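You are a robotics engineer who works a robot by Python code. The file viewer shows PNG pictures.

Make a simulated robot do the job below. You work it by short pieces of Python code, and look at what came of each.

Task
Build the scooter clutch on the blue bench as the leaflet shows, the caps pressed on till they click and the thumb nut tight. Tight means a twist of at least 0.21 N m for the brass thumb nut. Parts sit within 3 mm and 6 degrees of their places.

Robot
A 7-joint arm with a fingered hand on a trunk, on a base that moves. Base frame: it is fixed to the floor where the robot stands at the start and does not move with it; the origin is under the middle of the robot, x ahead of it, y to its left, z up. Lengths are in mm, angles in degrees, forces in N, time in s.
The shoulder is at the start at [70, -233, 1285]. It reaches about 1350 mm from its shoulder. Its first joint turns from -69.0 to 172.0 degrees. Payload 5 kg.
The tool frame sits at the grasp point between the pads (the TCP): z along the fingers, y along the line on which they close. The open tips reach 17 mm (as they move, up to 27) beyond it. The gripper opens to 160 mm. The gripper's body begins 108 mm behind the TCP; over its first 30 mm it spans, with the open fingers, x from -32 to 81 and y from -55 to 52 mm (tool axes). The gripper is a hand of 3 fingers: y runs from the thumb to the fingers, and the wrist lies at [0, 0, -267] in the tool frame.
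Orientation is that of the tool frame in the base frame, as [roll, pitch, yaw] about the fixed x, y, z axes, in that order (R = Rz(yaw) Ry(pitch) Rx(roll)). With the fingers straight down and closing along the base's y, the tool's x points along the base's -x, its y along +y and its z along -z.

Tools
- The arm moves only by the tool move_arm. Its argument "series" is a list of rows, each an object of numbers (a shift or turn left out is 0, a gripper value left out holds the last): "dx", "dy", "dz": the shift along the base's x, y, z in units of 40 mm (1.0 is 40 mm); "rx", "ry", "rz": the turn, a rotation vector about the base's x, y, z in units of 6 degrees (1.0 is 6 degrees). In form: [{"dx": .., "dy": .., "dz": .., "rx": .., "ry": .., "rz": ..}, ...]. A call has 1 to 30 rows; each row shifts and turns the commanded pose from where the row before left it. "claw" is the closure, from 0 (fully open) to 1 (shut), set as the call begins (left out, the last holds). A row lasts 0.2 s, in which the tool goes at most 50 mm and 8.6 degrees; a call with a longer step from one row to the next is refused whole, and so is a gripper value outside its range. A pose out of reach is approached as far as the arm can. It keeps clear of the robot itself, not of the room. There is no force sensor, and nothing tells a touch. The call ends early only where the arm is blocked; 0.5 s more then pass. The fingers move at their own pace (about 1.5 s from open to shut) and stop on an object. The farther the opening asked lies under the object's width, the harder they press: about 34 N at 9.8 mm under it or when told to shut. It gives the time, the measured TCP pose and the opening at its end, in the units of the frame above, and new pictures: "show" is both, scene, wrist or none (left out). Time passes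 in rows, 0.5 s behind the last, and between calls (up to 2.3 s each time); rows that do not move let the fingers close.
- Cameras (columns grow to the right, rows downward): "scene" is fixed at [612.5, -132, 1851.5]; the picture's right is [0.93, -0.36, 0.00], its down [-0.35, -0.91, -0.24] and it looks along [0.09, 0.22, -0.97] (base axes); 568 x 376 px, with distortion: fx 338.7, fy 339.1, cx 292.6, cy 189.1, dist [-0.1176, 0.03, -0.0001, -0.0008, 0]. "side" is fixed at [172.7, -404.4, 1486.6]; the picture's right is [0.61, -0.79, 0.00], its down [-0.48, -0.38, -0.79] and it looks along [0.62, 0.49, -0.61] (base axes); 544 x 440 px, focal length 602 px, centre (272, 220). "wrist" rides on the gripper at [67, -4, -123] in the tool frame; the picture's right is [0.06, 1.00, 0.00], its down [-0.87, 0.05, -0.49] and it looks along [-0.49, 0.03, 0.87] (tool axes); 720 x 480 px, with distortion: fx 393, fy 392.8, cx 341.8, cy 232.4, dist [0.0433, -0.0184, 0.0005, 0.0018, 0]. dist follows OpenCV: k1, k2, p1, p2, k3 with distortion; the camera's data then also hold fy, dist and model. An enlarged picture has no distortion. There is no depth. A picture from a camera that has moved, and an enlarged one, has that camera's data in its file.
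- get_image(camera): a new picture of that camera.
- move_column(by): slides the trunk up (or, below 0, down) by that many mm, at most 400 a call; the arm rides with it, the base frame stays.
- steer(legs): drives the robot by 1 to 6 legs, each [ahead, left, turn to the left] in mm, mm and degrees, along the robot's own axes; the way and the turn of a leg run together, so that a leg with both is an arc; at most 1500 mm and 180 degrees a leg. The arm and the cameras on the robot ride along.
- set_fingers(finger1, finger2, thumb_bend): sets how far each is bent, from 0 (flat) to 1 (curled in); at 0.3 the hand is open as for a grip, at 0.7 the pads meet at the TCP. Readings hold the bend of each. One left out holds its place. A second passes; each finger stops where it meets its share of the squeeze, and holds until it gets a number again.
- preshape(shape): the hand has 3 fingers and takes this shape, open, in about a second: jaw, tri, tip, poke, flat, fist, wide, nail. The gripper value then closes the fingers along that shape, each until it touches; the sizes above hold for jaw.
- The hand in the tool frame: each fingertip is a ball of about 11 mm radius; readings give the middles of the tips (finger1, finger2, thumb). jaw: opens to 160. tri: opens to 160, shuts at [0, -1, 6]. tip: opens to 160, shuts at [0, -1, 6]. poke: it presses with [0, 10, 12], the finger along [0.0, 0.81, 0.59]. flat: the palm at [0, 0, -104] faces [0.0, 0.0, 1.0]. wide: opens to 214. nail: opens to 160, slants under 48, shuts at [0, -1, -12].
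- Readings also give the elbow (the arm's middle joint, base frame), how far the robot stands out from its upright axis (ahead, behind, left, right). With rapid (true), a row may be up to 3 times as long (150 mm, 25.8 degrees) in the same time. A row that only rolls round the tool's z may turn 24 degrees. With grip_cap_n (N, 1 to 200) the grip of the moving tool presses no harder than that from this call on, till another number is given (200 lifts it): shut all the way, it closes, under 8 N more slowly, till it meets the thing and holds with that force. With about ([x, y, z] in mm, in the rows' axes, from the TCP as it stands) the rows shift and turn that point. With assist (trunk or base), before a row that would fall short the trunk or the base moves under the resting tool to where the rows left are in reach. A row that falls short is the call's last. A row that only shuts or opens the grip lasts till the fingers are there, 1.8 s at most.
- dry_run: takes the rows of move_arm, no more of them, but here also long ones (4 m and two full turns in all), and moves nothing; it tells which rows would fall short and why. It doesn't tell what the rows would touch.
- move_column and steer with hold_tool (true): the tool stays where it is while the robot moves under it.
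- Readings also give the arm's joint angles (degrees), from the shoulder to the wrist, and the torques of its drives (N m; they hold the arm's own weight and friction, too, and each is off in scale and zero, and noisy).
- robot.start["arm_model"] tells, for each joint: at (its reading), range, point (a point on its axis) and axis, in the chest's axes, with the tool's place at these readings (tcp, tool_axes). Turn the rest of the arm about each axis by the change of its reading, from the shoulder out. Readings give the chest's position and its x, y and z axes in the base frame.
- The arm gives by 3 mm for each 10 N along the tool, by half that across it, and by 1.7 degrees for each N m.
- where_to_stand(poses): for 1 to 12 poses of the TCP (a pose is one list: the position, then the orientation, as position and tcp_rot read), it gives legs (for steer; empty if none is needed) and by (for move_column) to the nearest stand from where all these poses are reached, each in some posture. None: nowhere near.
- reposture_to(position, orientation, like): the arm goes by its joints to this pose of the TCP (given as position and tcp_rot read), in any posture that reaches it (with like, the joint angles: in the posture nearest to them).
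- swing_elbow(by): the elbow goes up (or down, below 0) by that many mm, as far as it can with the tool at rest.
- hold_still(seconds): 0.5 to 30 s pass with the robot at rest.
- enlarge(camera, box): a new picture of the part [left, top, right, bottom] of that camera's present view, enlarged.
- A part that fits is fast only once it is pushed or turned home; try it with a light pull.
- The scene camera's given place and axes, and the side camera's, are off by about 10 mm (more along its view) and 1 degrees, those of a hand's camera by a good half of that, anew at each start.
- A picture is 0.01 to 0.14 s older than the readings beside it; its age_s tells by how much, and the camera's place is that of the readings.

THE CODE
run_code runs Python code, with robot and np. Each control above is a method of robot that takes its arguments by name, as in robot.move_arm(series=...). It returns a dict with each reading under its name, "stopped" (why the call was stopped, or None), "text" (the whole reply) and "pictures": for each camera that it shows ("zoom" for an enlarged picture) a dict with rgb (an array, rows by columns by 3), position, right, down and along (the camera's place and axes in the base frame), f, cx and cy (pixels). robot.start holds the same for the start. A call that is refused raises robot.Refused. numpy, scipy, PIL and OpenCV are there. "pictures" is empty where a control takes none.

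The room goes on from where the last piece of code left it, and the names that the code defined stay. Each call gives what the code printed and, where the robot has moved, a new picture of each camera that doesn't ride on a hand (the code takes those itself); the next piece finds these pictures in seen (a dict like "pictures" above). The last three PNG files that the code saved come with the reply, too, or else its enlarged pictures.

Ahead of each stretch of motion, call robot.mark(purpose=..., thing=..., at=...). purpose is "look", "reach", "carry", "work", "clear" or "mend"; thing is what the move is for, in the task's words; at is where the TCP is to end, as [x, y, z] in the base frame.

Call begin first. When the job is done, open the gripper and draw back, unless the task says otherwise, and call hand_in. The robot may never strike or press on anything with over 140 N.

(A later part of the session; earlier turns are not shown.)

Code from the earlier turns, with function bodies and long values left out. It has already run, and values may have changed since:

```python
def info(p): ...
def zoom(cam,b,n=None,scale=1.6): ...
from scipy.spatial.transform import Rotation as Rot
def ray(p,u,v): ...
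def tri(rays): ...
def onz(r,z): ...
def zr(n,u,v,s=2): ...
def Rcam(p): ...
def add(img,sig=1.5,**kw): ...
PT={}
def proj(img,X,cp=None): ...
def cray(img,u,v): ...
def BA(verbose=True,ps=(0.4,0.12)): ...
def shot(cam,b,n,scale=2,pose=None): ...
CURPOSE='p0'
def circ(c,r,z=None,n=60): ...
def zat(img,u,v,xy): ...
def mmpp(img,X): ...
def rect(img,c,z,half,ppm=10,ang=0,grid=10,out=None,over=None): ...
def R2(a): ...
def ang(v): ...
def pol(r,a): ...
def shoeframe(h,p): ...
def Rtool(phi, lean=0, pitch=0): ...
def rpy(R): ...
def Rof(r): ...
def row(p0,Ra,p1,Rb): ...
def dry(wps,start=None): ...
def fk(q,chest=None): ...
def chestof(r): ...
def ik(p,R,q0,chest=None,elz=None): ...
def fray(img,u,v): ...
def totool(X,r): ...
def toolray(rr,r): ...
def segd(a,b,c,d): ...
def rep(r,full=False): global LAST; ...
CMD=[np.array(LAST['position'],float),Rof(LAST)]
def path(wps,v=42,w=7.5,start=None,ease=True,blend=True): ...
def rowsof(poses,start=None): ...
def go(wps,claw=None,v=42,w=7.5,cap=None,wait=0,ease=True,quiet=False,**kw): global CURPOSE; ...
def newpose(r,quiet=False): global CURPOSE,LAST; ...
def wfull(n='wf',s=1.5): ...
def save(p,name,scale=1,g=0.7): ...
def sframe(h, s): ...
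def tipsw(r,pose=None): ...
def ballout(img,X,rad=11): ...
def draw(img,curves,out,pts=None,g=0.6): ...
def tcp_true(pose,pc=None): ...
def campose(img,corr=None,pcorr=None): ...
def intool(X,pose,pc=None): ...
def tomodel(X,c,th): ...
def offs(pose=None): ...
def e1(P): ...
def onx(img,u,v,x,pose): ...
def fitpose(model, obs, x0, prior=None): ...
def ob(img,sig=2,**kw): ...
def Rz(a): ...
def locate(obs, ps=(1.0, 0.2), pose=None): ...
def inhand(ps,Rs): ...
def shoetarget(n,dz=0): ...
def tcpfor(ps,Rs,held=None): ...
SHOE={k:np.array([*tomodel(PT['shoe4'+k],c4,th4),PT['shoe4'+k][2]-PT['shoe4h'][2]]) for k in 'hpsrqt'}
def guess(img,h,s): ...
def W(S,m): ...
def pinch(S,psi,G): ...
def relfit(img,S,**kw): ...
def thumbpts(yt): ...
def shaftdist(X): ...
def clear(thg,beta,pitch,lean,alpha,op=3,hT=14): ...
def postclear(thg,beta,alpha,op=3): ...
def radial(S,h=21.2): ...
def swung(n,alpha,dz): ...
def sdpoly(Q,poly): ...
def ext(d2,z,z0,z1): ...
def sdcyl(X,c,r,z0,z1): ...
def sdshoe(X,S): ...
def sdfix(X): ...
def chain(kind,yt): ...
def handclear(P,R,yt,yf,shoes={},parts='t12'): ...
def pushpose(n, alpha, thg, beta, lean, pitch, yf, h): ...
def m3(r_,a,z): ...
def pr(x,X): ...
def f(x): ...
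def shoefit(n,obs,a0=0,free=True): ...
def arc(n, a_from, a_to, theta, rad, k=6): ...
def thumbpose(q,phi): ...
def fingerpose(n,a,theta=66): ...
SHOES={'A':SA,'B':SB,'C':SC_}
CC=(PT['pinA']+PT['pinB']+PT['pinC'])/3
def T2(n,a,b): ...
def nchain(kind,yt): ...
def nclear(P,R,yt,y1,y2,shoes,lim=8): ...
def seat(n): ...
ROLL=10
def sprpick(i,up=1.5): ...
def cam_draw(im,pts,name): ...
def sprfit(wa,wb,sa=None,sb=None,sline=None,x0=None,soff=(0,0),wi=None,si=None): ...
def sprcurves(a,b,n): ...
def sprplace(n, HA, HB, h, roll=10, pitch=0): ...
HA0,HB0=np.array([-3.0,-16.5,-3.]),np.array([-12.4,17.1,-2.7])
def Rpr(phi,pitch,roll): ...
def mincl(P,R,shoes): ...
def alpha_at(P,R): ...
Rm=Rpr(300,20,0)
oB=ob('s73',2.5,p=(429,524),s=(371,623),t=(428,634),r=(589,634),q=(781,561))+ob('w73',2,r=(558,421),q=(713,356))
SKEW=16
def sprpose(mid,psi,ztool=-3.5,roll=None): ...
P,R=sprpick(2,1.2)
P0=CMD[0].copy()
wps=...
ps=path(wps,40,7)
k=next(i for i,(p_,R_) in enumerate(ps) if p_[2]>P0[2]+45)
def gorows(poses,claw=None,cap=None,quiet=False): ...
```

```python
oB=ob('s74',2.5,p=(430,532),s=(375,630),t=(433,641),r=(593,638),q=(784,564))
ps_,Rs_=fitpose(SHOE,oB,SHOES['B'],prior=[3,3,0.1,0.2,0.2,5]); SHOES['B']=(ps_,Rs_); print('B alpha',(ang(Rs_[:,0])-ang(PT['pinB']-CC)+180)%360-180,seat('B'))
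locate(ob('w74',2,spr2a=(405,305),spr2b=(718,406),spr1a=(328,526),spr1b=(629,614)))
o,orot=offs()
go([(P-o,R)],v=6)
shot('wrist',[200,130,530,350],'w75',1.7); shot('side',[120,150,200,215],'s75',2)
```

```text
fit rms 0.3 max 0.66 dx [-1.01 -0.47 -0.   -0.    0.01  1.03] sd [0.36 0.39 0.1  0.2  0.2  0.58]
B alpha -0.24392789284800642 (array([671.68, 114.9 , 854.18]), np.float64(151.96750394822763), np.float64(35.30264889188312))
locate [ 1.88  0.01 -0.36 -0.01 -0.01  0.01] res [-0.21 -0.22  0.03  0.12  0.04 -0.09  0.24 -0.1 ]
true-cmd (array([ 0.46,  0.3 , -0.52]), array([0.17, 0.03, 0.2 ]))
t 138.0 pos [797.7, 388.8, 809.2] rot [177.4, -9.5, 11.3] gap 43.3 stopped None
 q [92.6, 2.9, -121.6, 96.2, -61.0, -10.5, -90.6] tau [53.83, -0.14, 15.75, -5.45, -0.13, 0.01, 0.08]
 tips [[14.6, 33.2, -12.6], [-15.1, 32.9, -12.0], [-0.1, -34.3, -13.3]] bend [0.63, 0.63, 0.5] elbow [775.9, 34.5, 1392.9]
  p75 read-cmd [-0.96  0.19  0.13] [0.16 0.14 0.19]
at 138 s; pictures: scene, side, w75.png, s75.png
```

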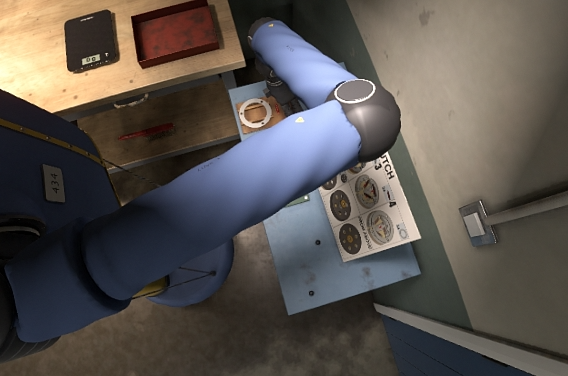

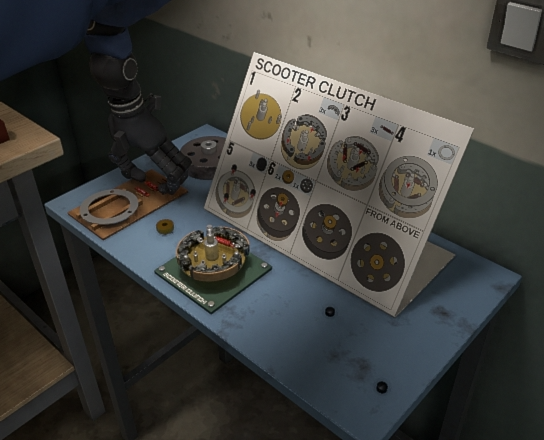

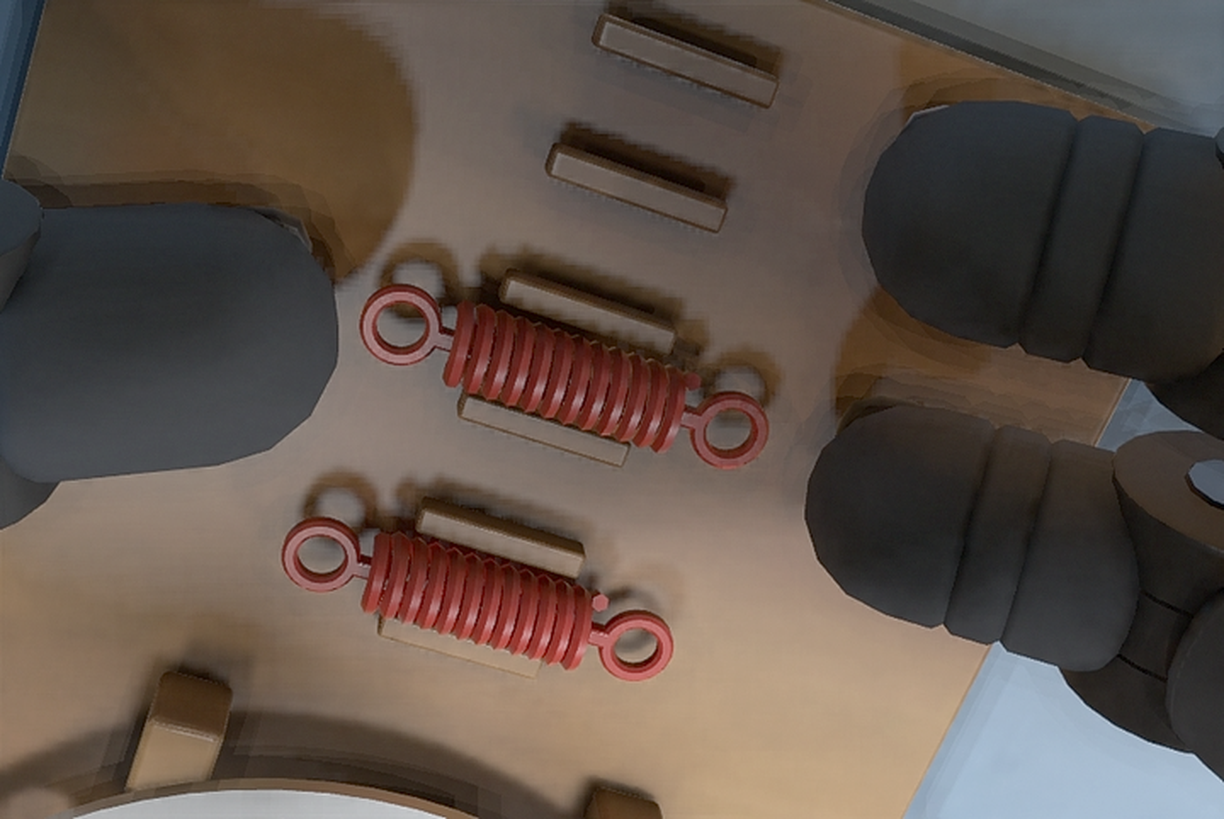

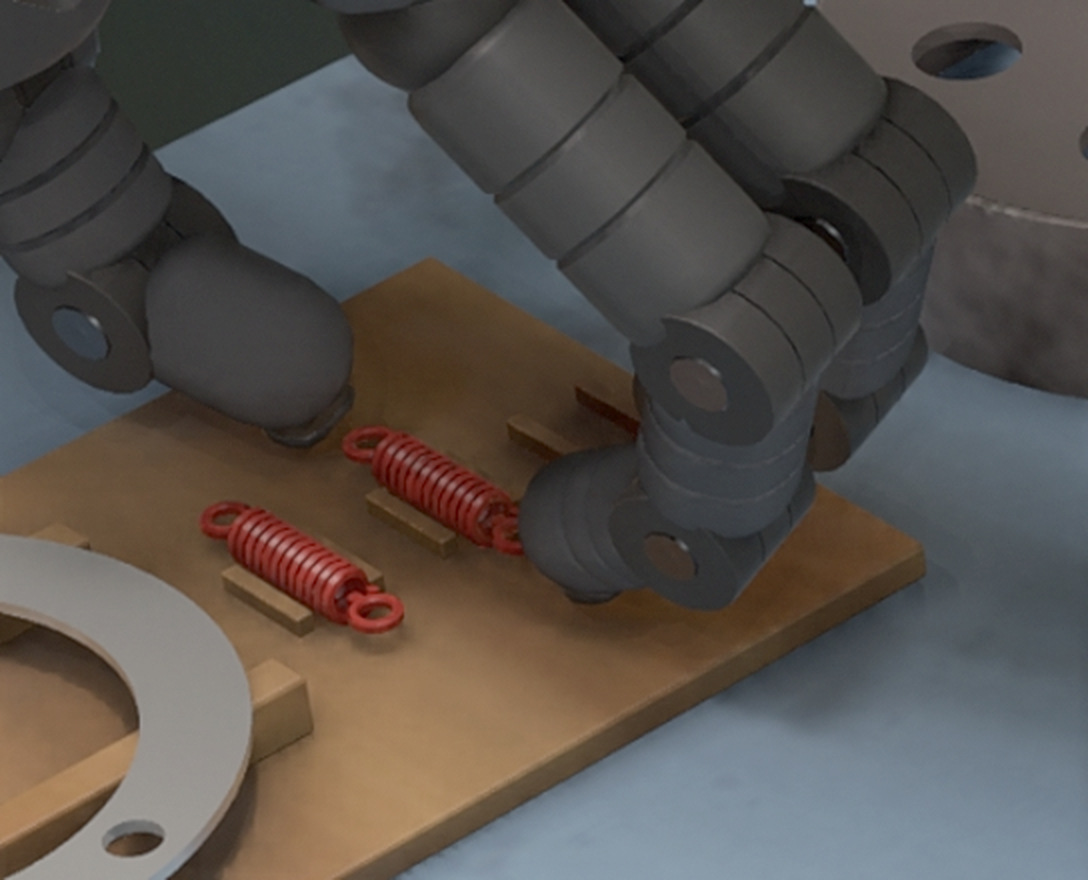

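```python
locate(ob('w75',2,spr2a=(401,325),spr2b=(729,430),spr1a=(321,554),spr1b=(636,645)))
for k in ['spr2a','spr2b']: print(k,intool(PT[k],CURPOSE))
go([],claw=1,wait=1,cap=5)
shot('wrist',[200,130,530,350],'w76',1.7)
```

```text
locate [ 0.77 -0.37  1.38 -0.02  0.04 -0.01] res [-0.16 -0.68  0.41 -0.08 -0.26  0.31  0.15  0.44]
true-cmd (array([-0.19, -0.19,  1.51]), array([0.14, 0.19, 0.18]))
spr2a [ -3.35 -17.59  -2.46]
spr2b [-13.03  15.84  -2.55]
t 139.1 pos [797.7, 388.8, 809.3] rot [177.4, -9.5, 11.3] gap 30.2 stopped None
 q [92.6, 2.9, -121.6, 96.2, -61.0, -10.5, -90.6] tau [53.36, -0.97, 15.99, -5.53, -0.09, -0.03, 0.05]
 tips [[15.2, 20.1, -11.8], [-15.7, 28.4, -11.9], [-0.3, -32.0, -13.1]] bend [0.71, 0.66, 0.51] elbow [775.9, 34.5, 1392.9]
  p76 read-cmd [-0.96  0.19  0.23] [0.16 0.14 0.19]
at 139 s; pictures: scene, side, w76.png
```

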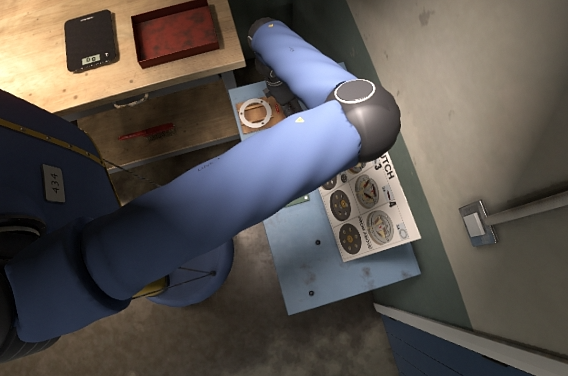

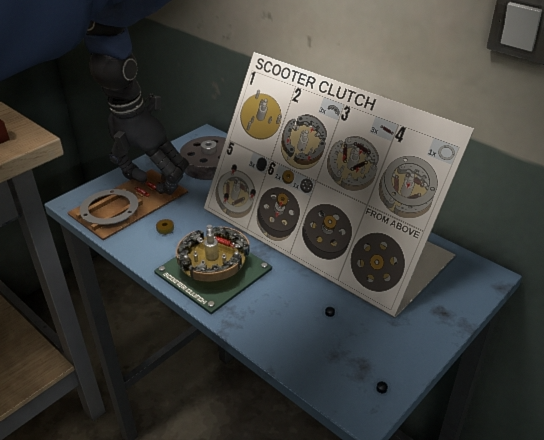

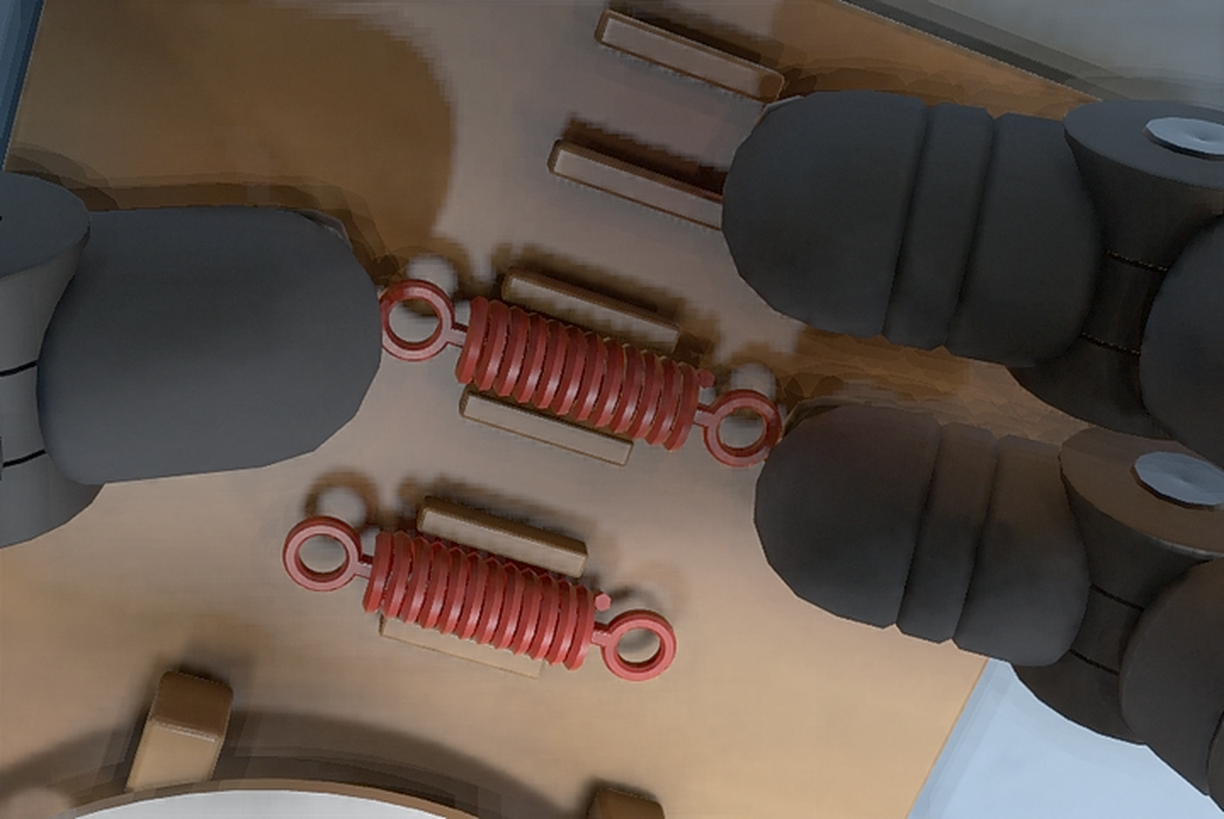

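```python
r=robot.hold_still(seconds=1.0); newpose(r)
shot('wrist',[200,130,530,350],'w77',1.7); shot('wrist',[295,180,435,270],'w77b',1.7); shot('side',[136,170,171,198],'s77b',2)
```

```text
t 141.0 pos [796.5, 388.8, 810.2] rot [177.4, -9.5, 11.3] gap 18.0 stopped None
 q [92.6, 2.9, -121.6, 96.2, -61.0, -10.4, -90.5] tau [52.64, 1.3, 14.83, -6.53, -0.44, -0.11, 0.02]
 tips [[15.0, 6.8, -12.9], [-15.3, 29.0, -10.8], [-0.3, -24.3, -12.9]] bend [0.76, 0.66, 0.54] elbow [775.4, 35.1, 1395.5]
  p77 read-cmd [-2.16  0.19  1.13] [0.16 0.14 0.19]
at 141 s; pictures: scene, side, w77.png, w77b.png, s77b.png
```

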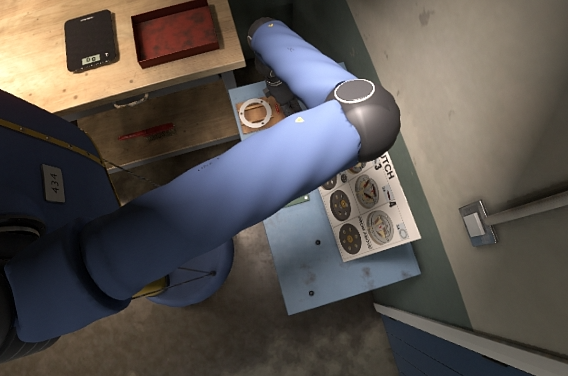

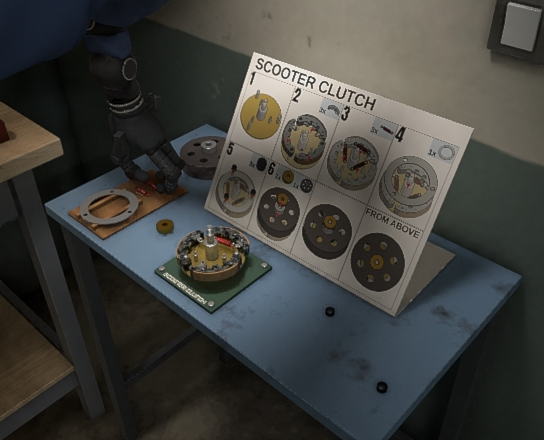

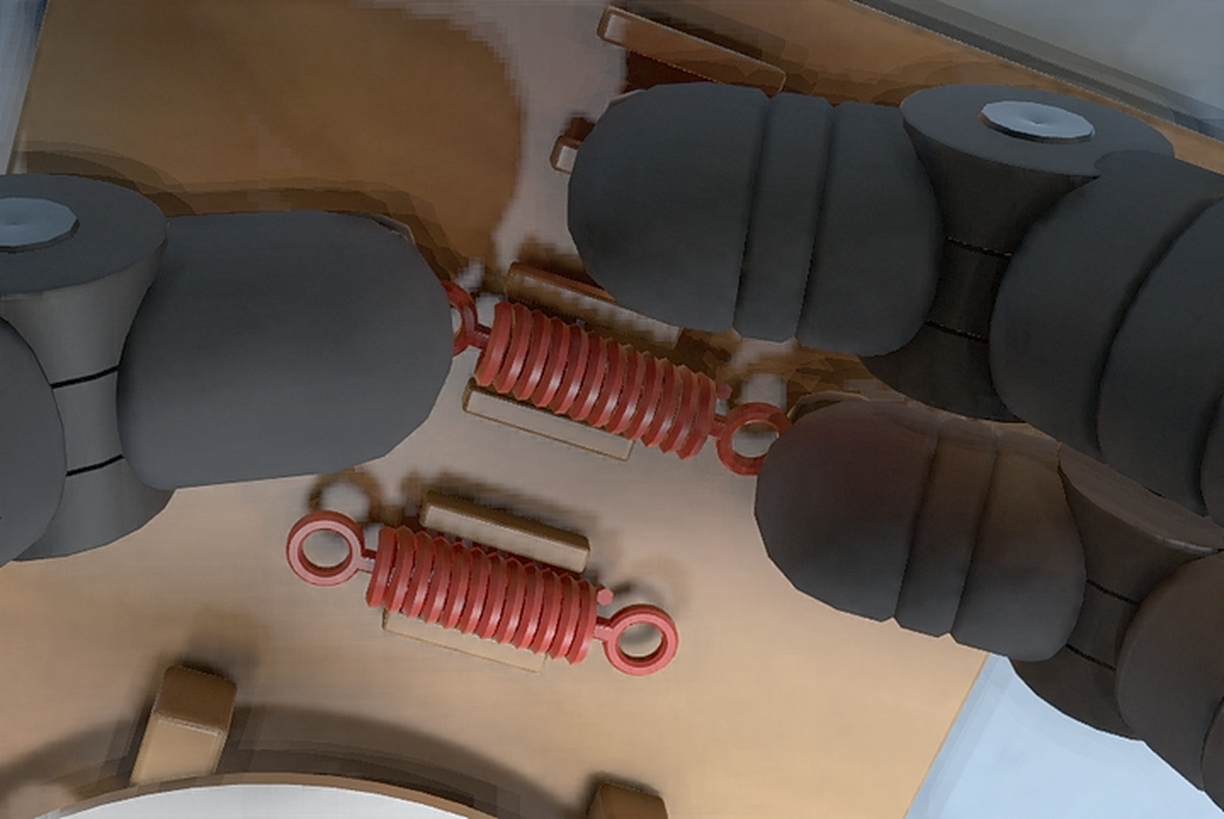

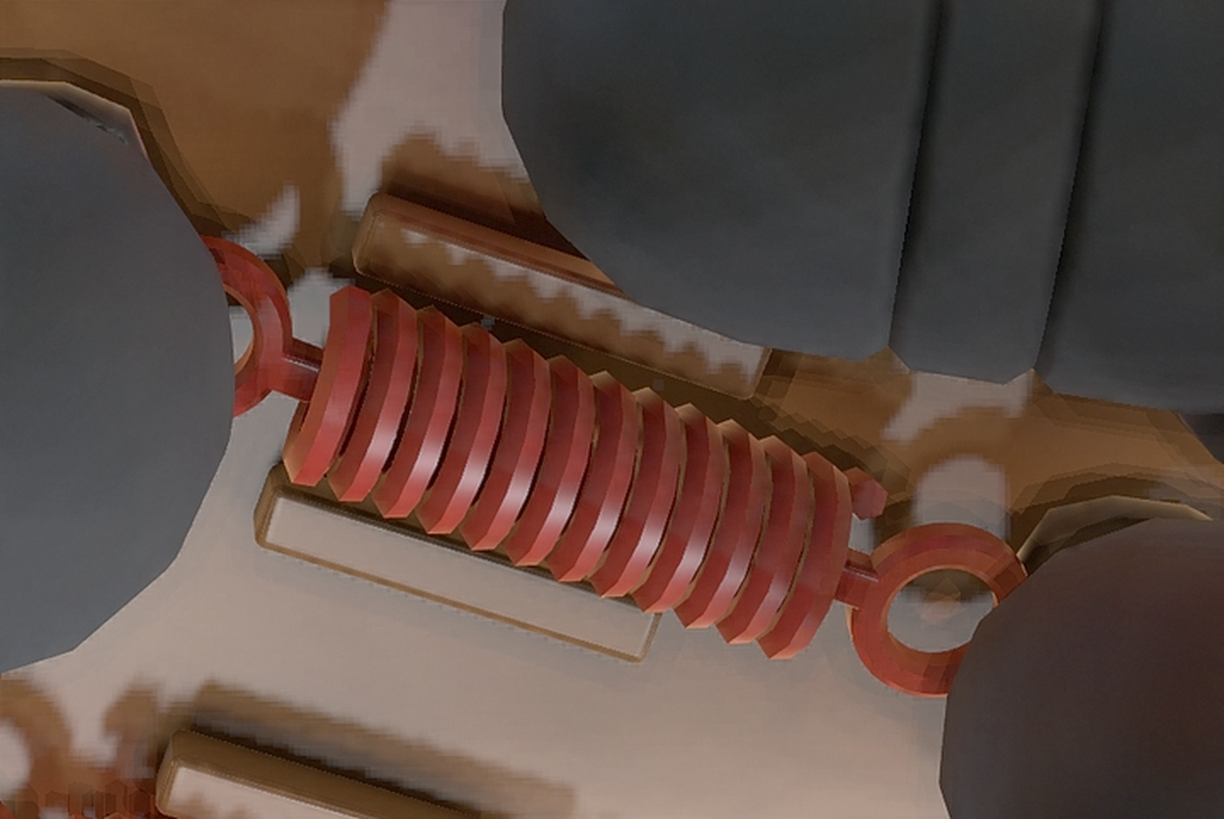

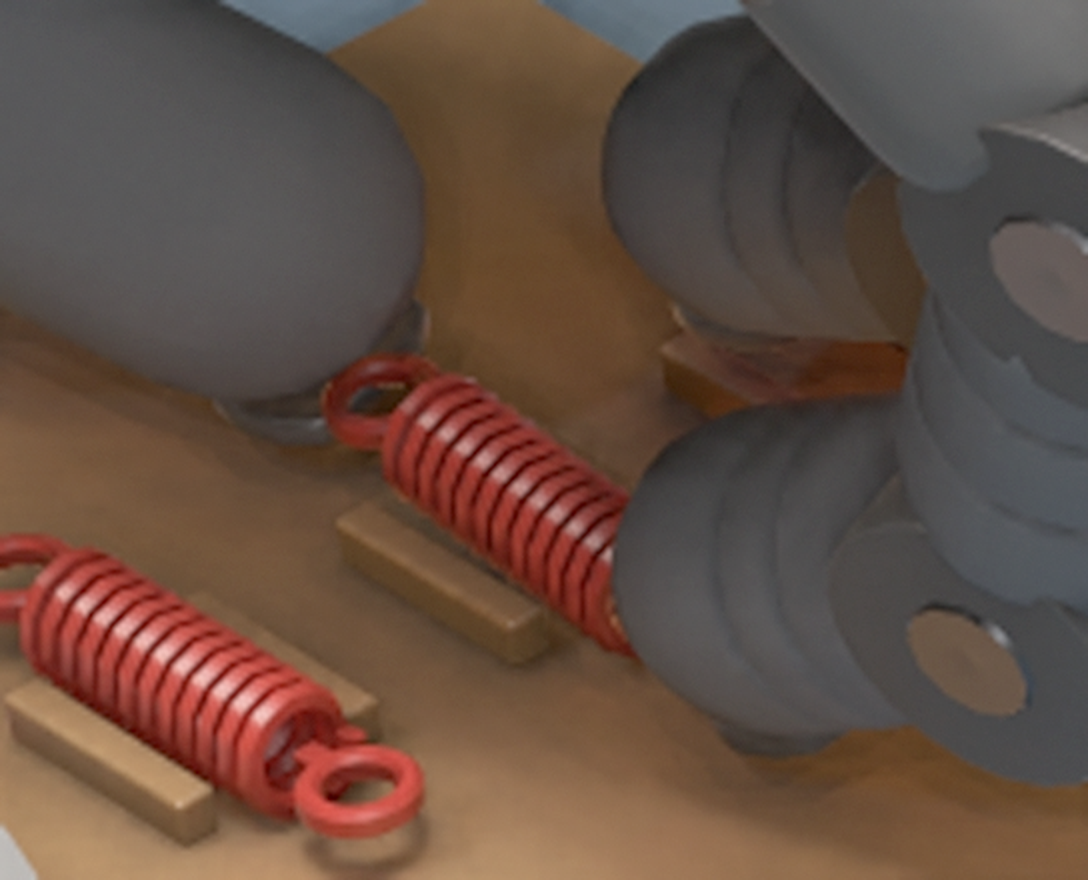

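```python
robot.mark(purpose='carry',thing='spring',at=[float(v) for v in CMD[0]+[0,0,11]])
go([(CMD[0]+[0,0,11],CMD[1])],v=3.5,ease=False)
shot('wrist',[200,130,530,350],'w78',1.7); shot('wrist',[295,180,435,270],'w78b',1.7); shot('side',[136,166,171,194],'s78b',2)
```

```text
t 142.1 pos [798.4, 389.5, 819.7] rot [177.4, -9.5, 11.3] gap 17.6 stopped None
 q [93.3, 3.1, -121.1, 96.9, -61.5, -10.0, -90.2] tau [53.08, -0.36, 15.86, -5.81, -0.14, 0.09, 0.03]
 tips [[15.0, 6.8, -12.9], [-15.3, 29.0, -10.8], [-0.3, -24.3, -12.9]] bend [0.76, 0.66, 0.55] elbow [775.4, 33.3, 1398.9]
  p78 read-cmd [-0.26  0.89 -0.37] [0.16 0.14 0.19]
at 142 s; pictures: scene, side, w78.png, w78b.png, s78b.png
```

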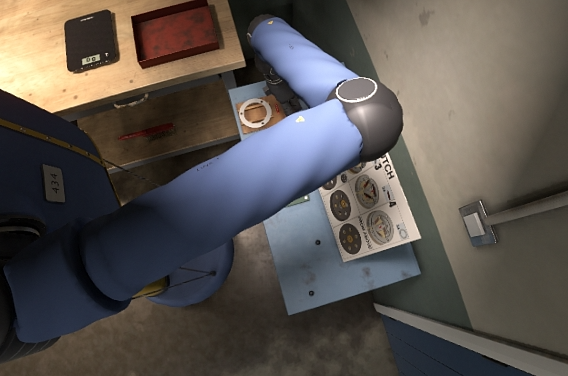

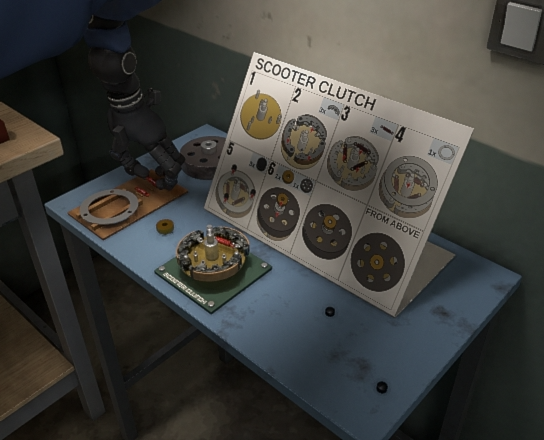

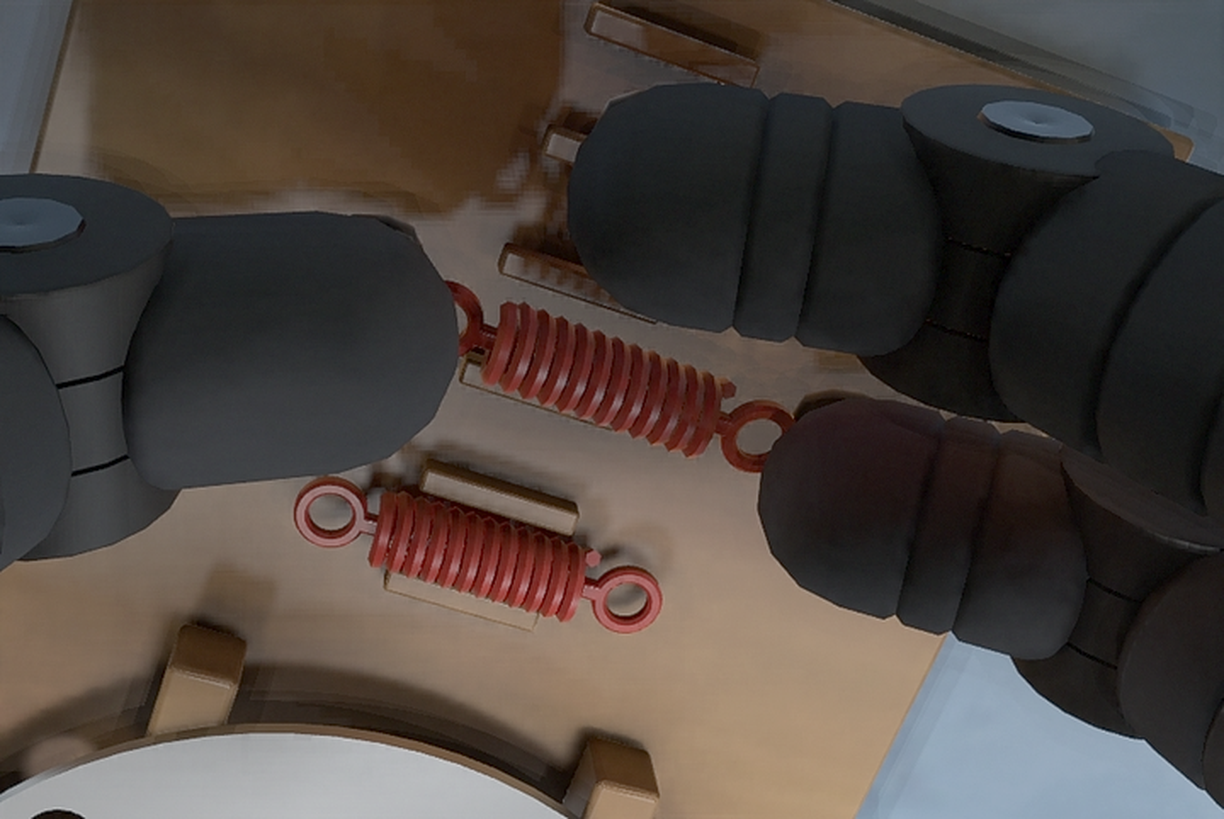

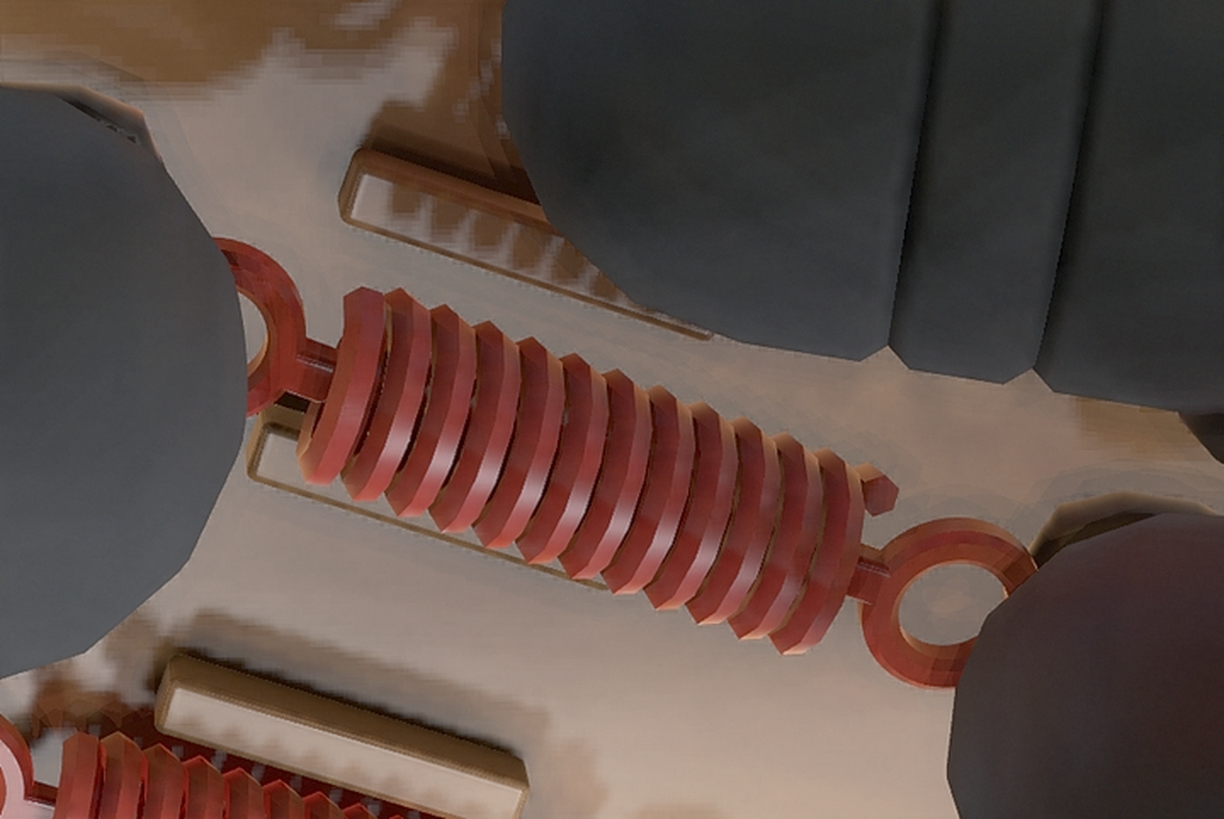

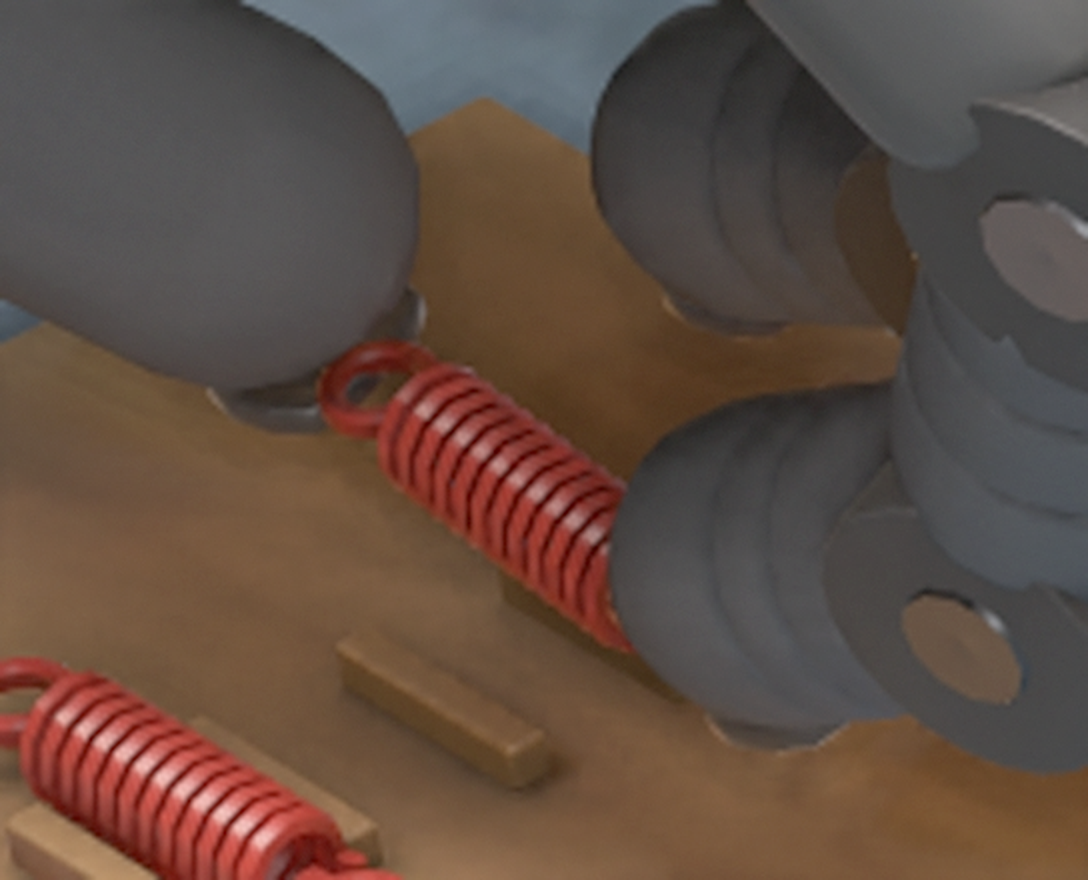

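```python
locate(ob('w78',2,spr1a=(331,512),spr1b=(627,599)),ps=(0.8,0.1))
print('side check',proj('s78b',PT['spr1a']),'(12,702)')
p,Rr=tcp_true(CURPOSE); x0=np.r_[p+Rr@HA0,p+Rr@HB0]
a,b=sprfit((207,327),(955,603),sa=(378,388),sline=[(428,428),(583,541)],x0=x0,soff=np.array([0,-2]),wi='w78b',si='s78b')
HA,HB=intool(a,CURPOSE),intool(b,CURPOSE); print(a,b,HA,HB)
draw('w78b',sprcurves(a,b,-Rr[:,2]),'o1.png'); draw('s78b',sprcurves(a,b,-Rr[:,2]),'o2.png')
for h in (20.5,19.5):
    P,R=sprplace('B',HA,HB,h,10); print(h,P,rpy(R),nclear(P,R,-24,6.8,28,SHOES,2), 'open',nclear(P,R,-28,30,31,SHOES,2))
```

```text
locate [ 1.45 -0.03  0.02 -0.   -0.   -0.  ] res [-0.68 -0.47  0.84  0.14]
true-cmd (array([ 1.18,  0.85, -0.36]), array([0.15, 0.14, 0.19]))
side check [ 16.53 699.33] (12,702)
res [-0.27 -0.02 -0.41  0.38  0.01 -0.7  -0.18  0.19 -0.58]
[792.95 401.74 822.68] [787.92 367.33 820.99] [ -3.81 -13.21  -4.25] [-15.6   19.53  -3.01]
20.5 [673.05 104.43 852.13] [174.68  -8.72 -97.99] {'t': {'post': 1.3, 'pin': -0.6, 'shoeB': 0.4, 'shoeC': 1.1}, '1': {'shoeB': 1.9}, '2': {'shoeB': 0.2}} open {'t': {'pin': -0.6, 'shoeB': -0.6, 'shoeC': 0.9}, '1': {}, '2': {'shoeB': 1.4}}
19.5 [673.05 104.43 851.13] [174.68  -8.72 -97.99] {'t': {'post': 0.4, 'pin': -0.8, 'shoeB': -0.2, 'shoeC': 0.1}, '1': {'shoeB': 0.9}, '2': {'shoeB': 0.0}} open {'t': {'pin': -0.8, 'shoeB': -1.1, 'shoeC': -0.1}, '1': {}, '2': {'shoeB': 0.4}}
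at 142 s; pictures: o1.png, o2.png
```

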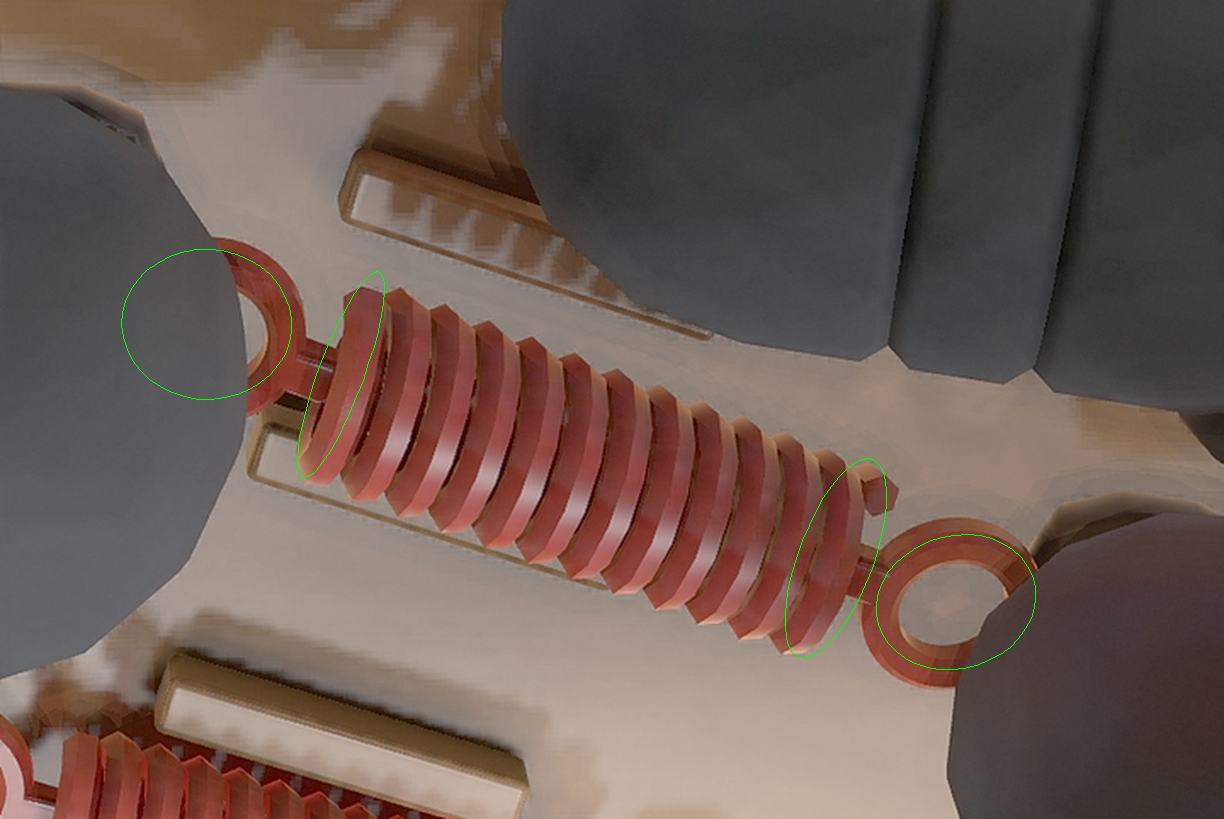

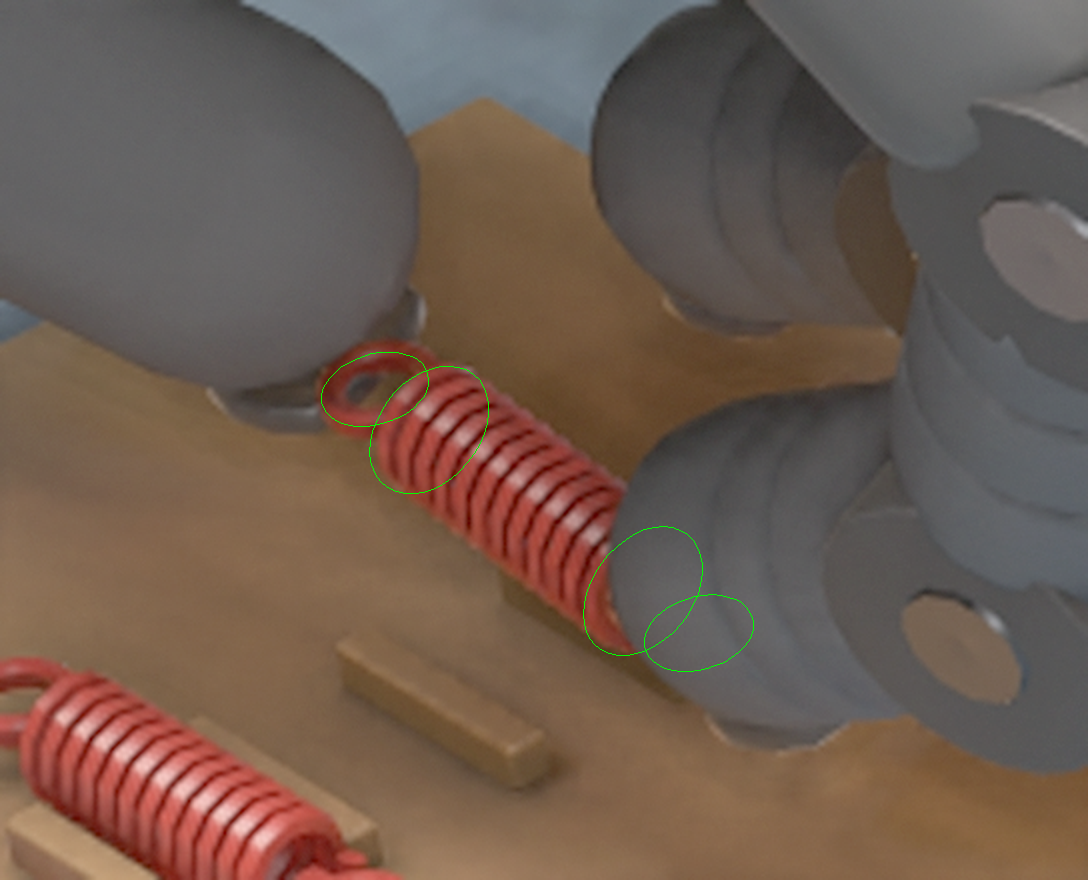

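```python
def slerp(R0,R1,t): return Rot.from_rotvec(t*Rot.from_matrix(R1@R0.T).as_rotvec()).as_matrix()@R0
P,R=sprplace('B',HA,HB,29.5,10); R0=CMD[1].copy()
wps=[(CMD[0]+[-3,-2,20],R0),(np.array([760,335,888.]),slerp(R0,R,0.2)),(np.array([690,170,918.]),slerp(R0,R,0.75)),(P+[-1,2,50],R),(P+[-0.5,-1,20],R),(P,R)]
ps=path(wps,30,7.5); print(len(ps))
for p_,R_ in ps:
    cc=nclear(p_,R_,-24,6.8,28,SHOES,7)
    if any(cc.values()): print(p_,cc)
d=dry(wps)
```

```text
19
[673.05 104.43 861.13] {'t': {'post': 5.3, 'pin': 3.8}, '1': {}, '2': {'shoeB': 6.4}}
every row is in reach
fingertips at the last pose, as now bent (base frame): [[664.0, 93.0, 877.0], [648.0, 125.0, 872.0], [697.0, 103.0, 872.0]]
at 142 s; pictures: scene, side
```

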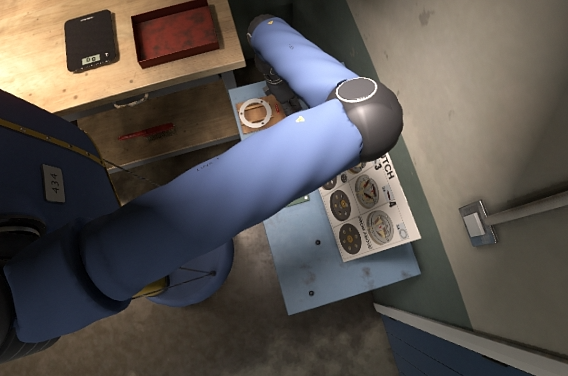

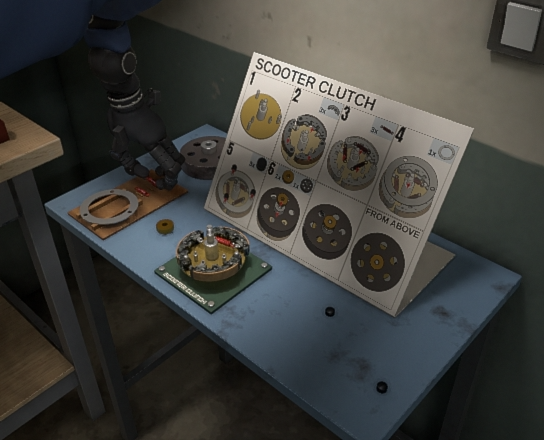

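```python
robot.mark(purpose='carry',thing='spring',at=[float(v) for v in P])
gorows(ps)
shot('wrist',[200,130,530,400],'w79',1.7); shot('wrist',[295,180,435,270],'w79b',1.7); shot('side',[172,218,252,288],'s79',2)
```

```text
t 146.4 pos [671.6, 104.6, 861.0] rot [174.6, -8.7, -97.7] gap 17.5 stopped None
 q [97.2, 28.5, -122.9, 122.1, -68.4, -2.4, 16.1] tau [46.33, -1.64, 14.25, -3.19, -0.28, 0.66, 0.03]
 tips [[15.0, 6.8, -12.9], [-15.3, 29.0, -10.8], [-0.3, -24.3, -12.9]] bend [0.76, 0.66, 0.55] elbow [753.4, -213.3, 1427.1]
  p79 read-cmd [-1.45  0.17 -0.13] [0.03 0.08 0.28]
at 146 s; pictures: scene, side, w79.png, w79b.png, s79.png
```

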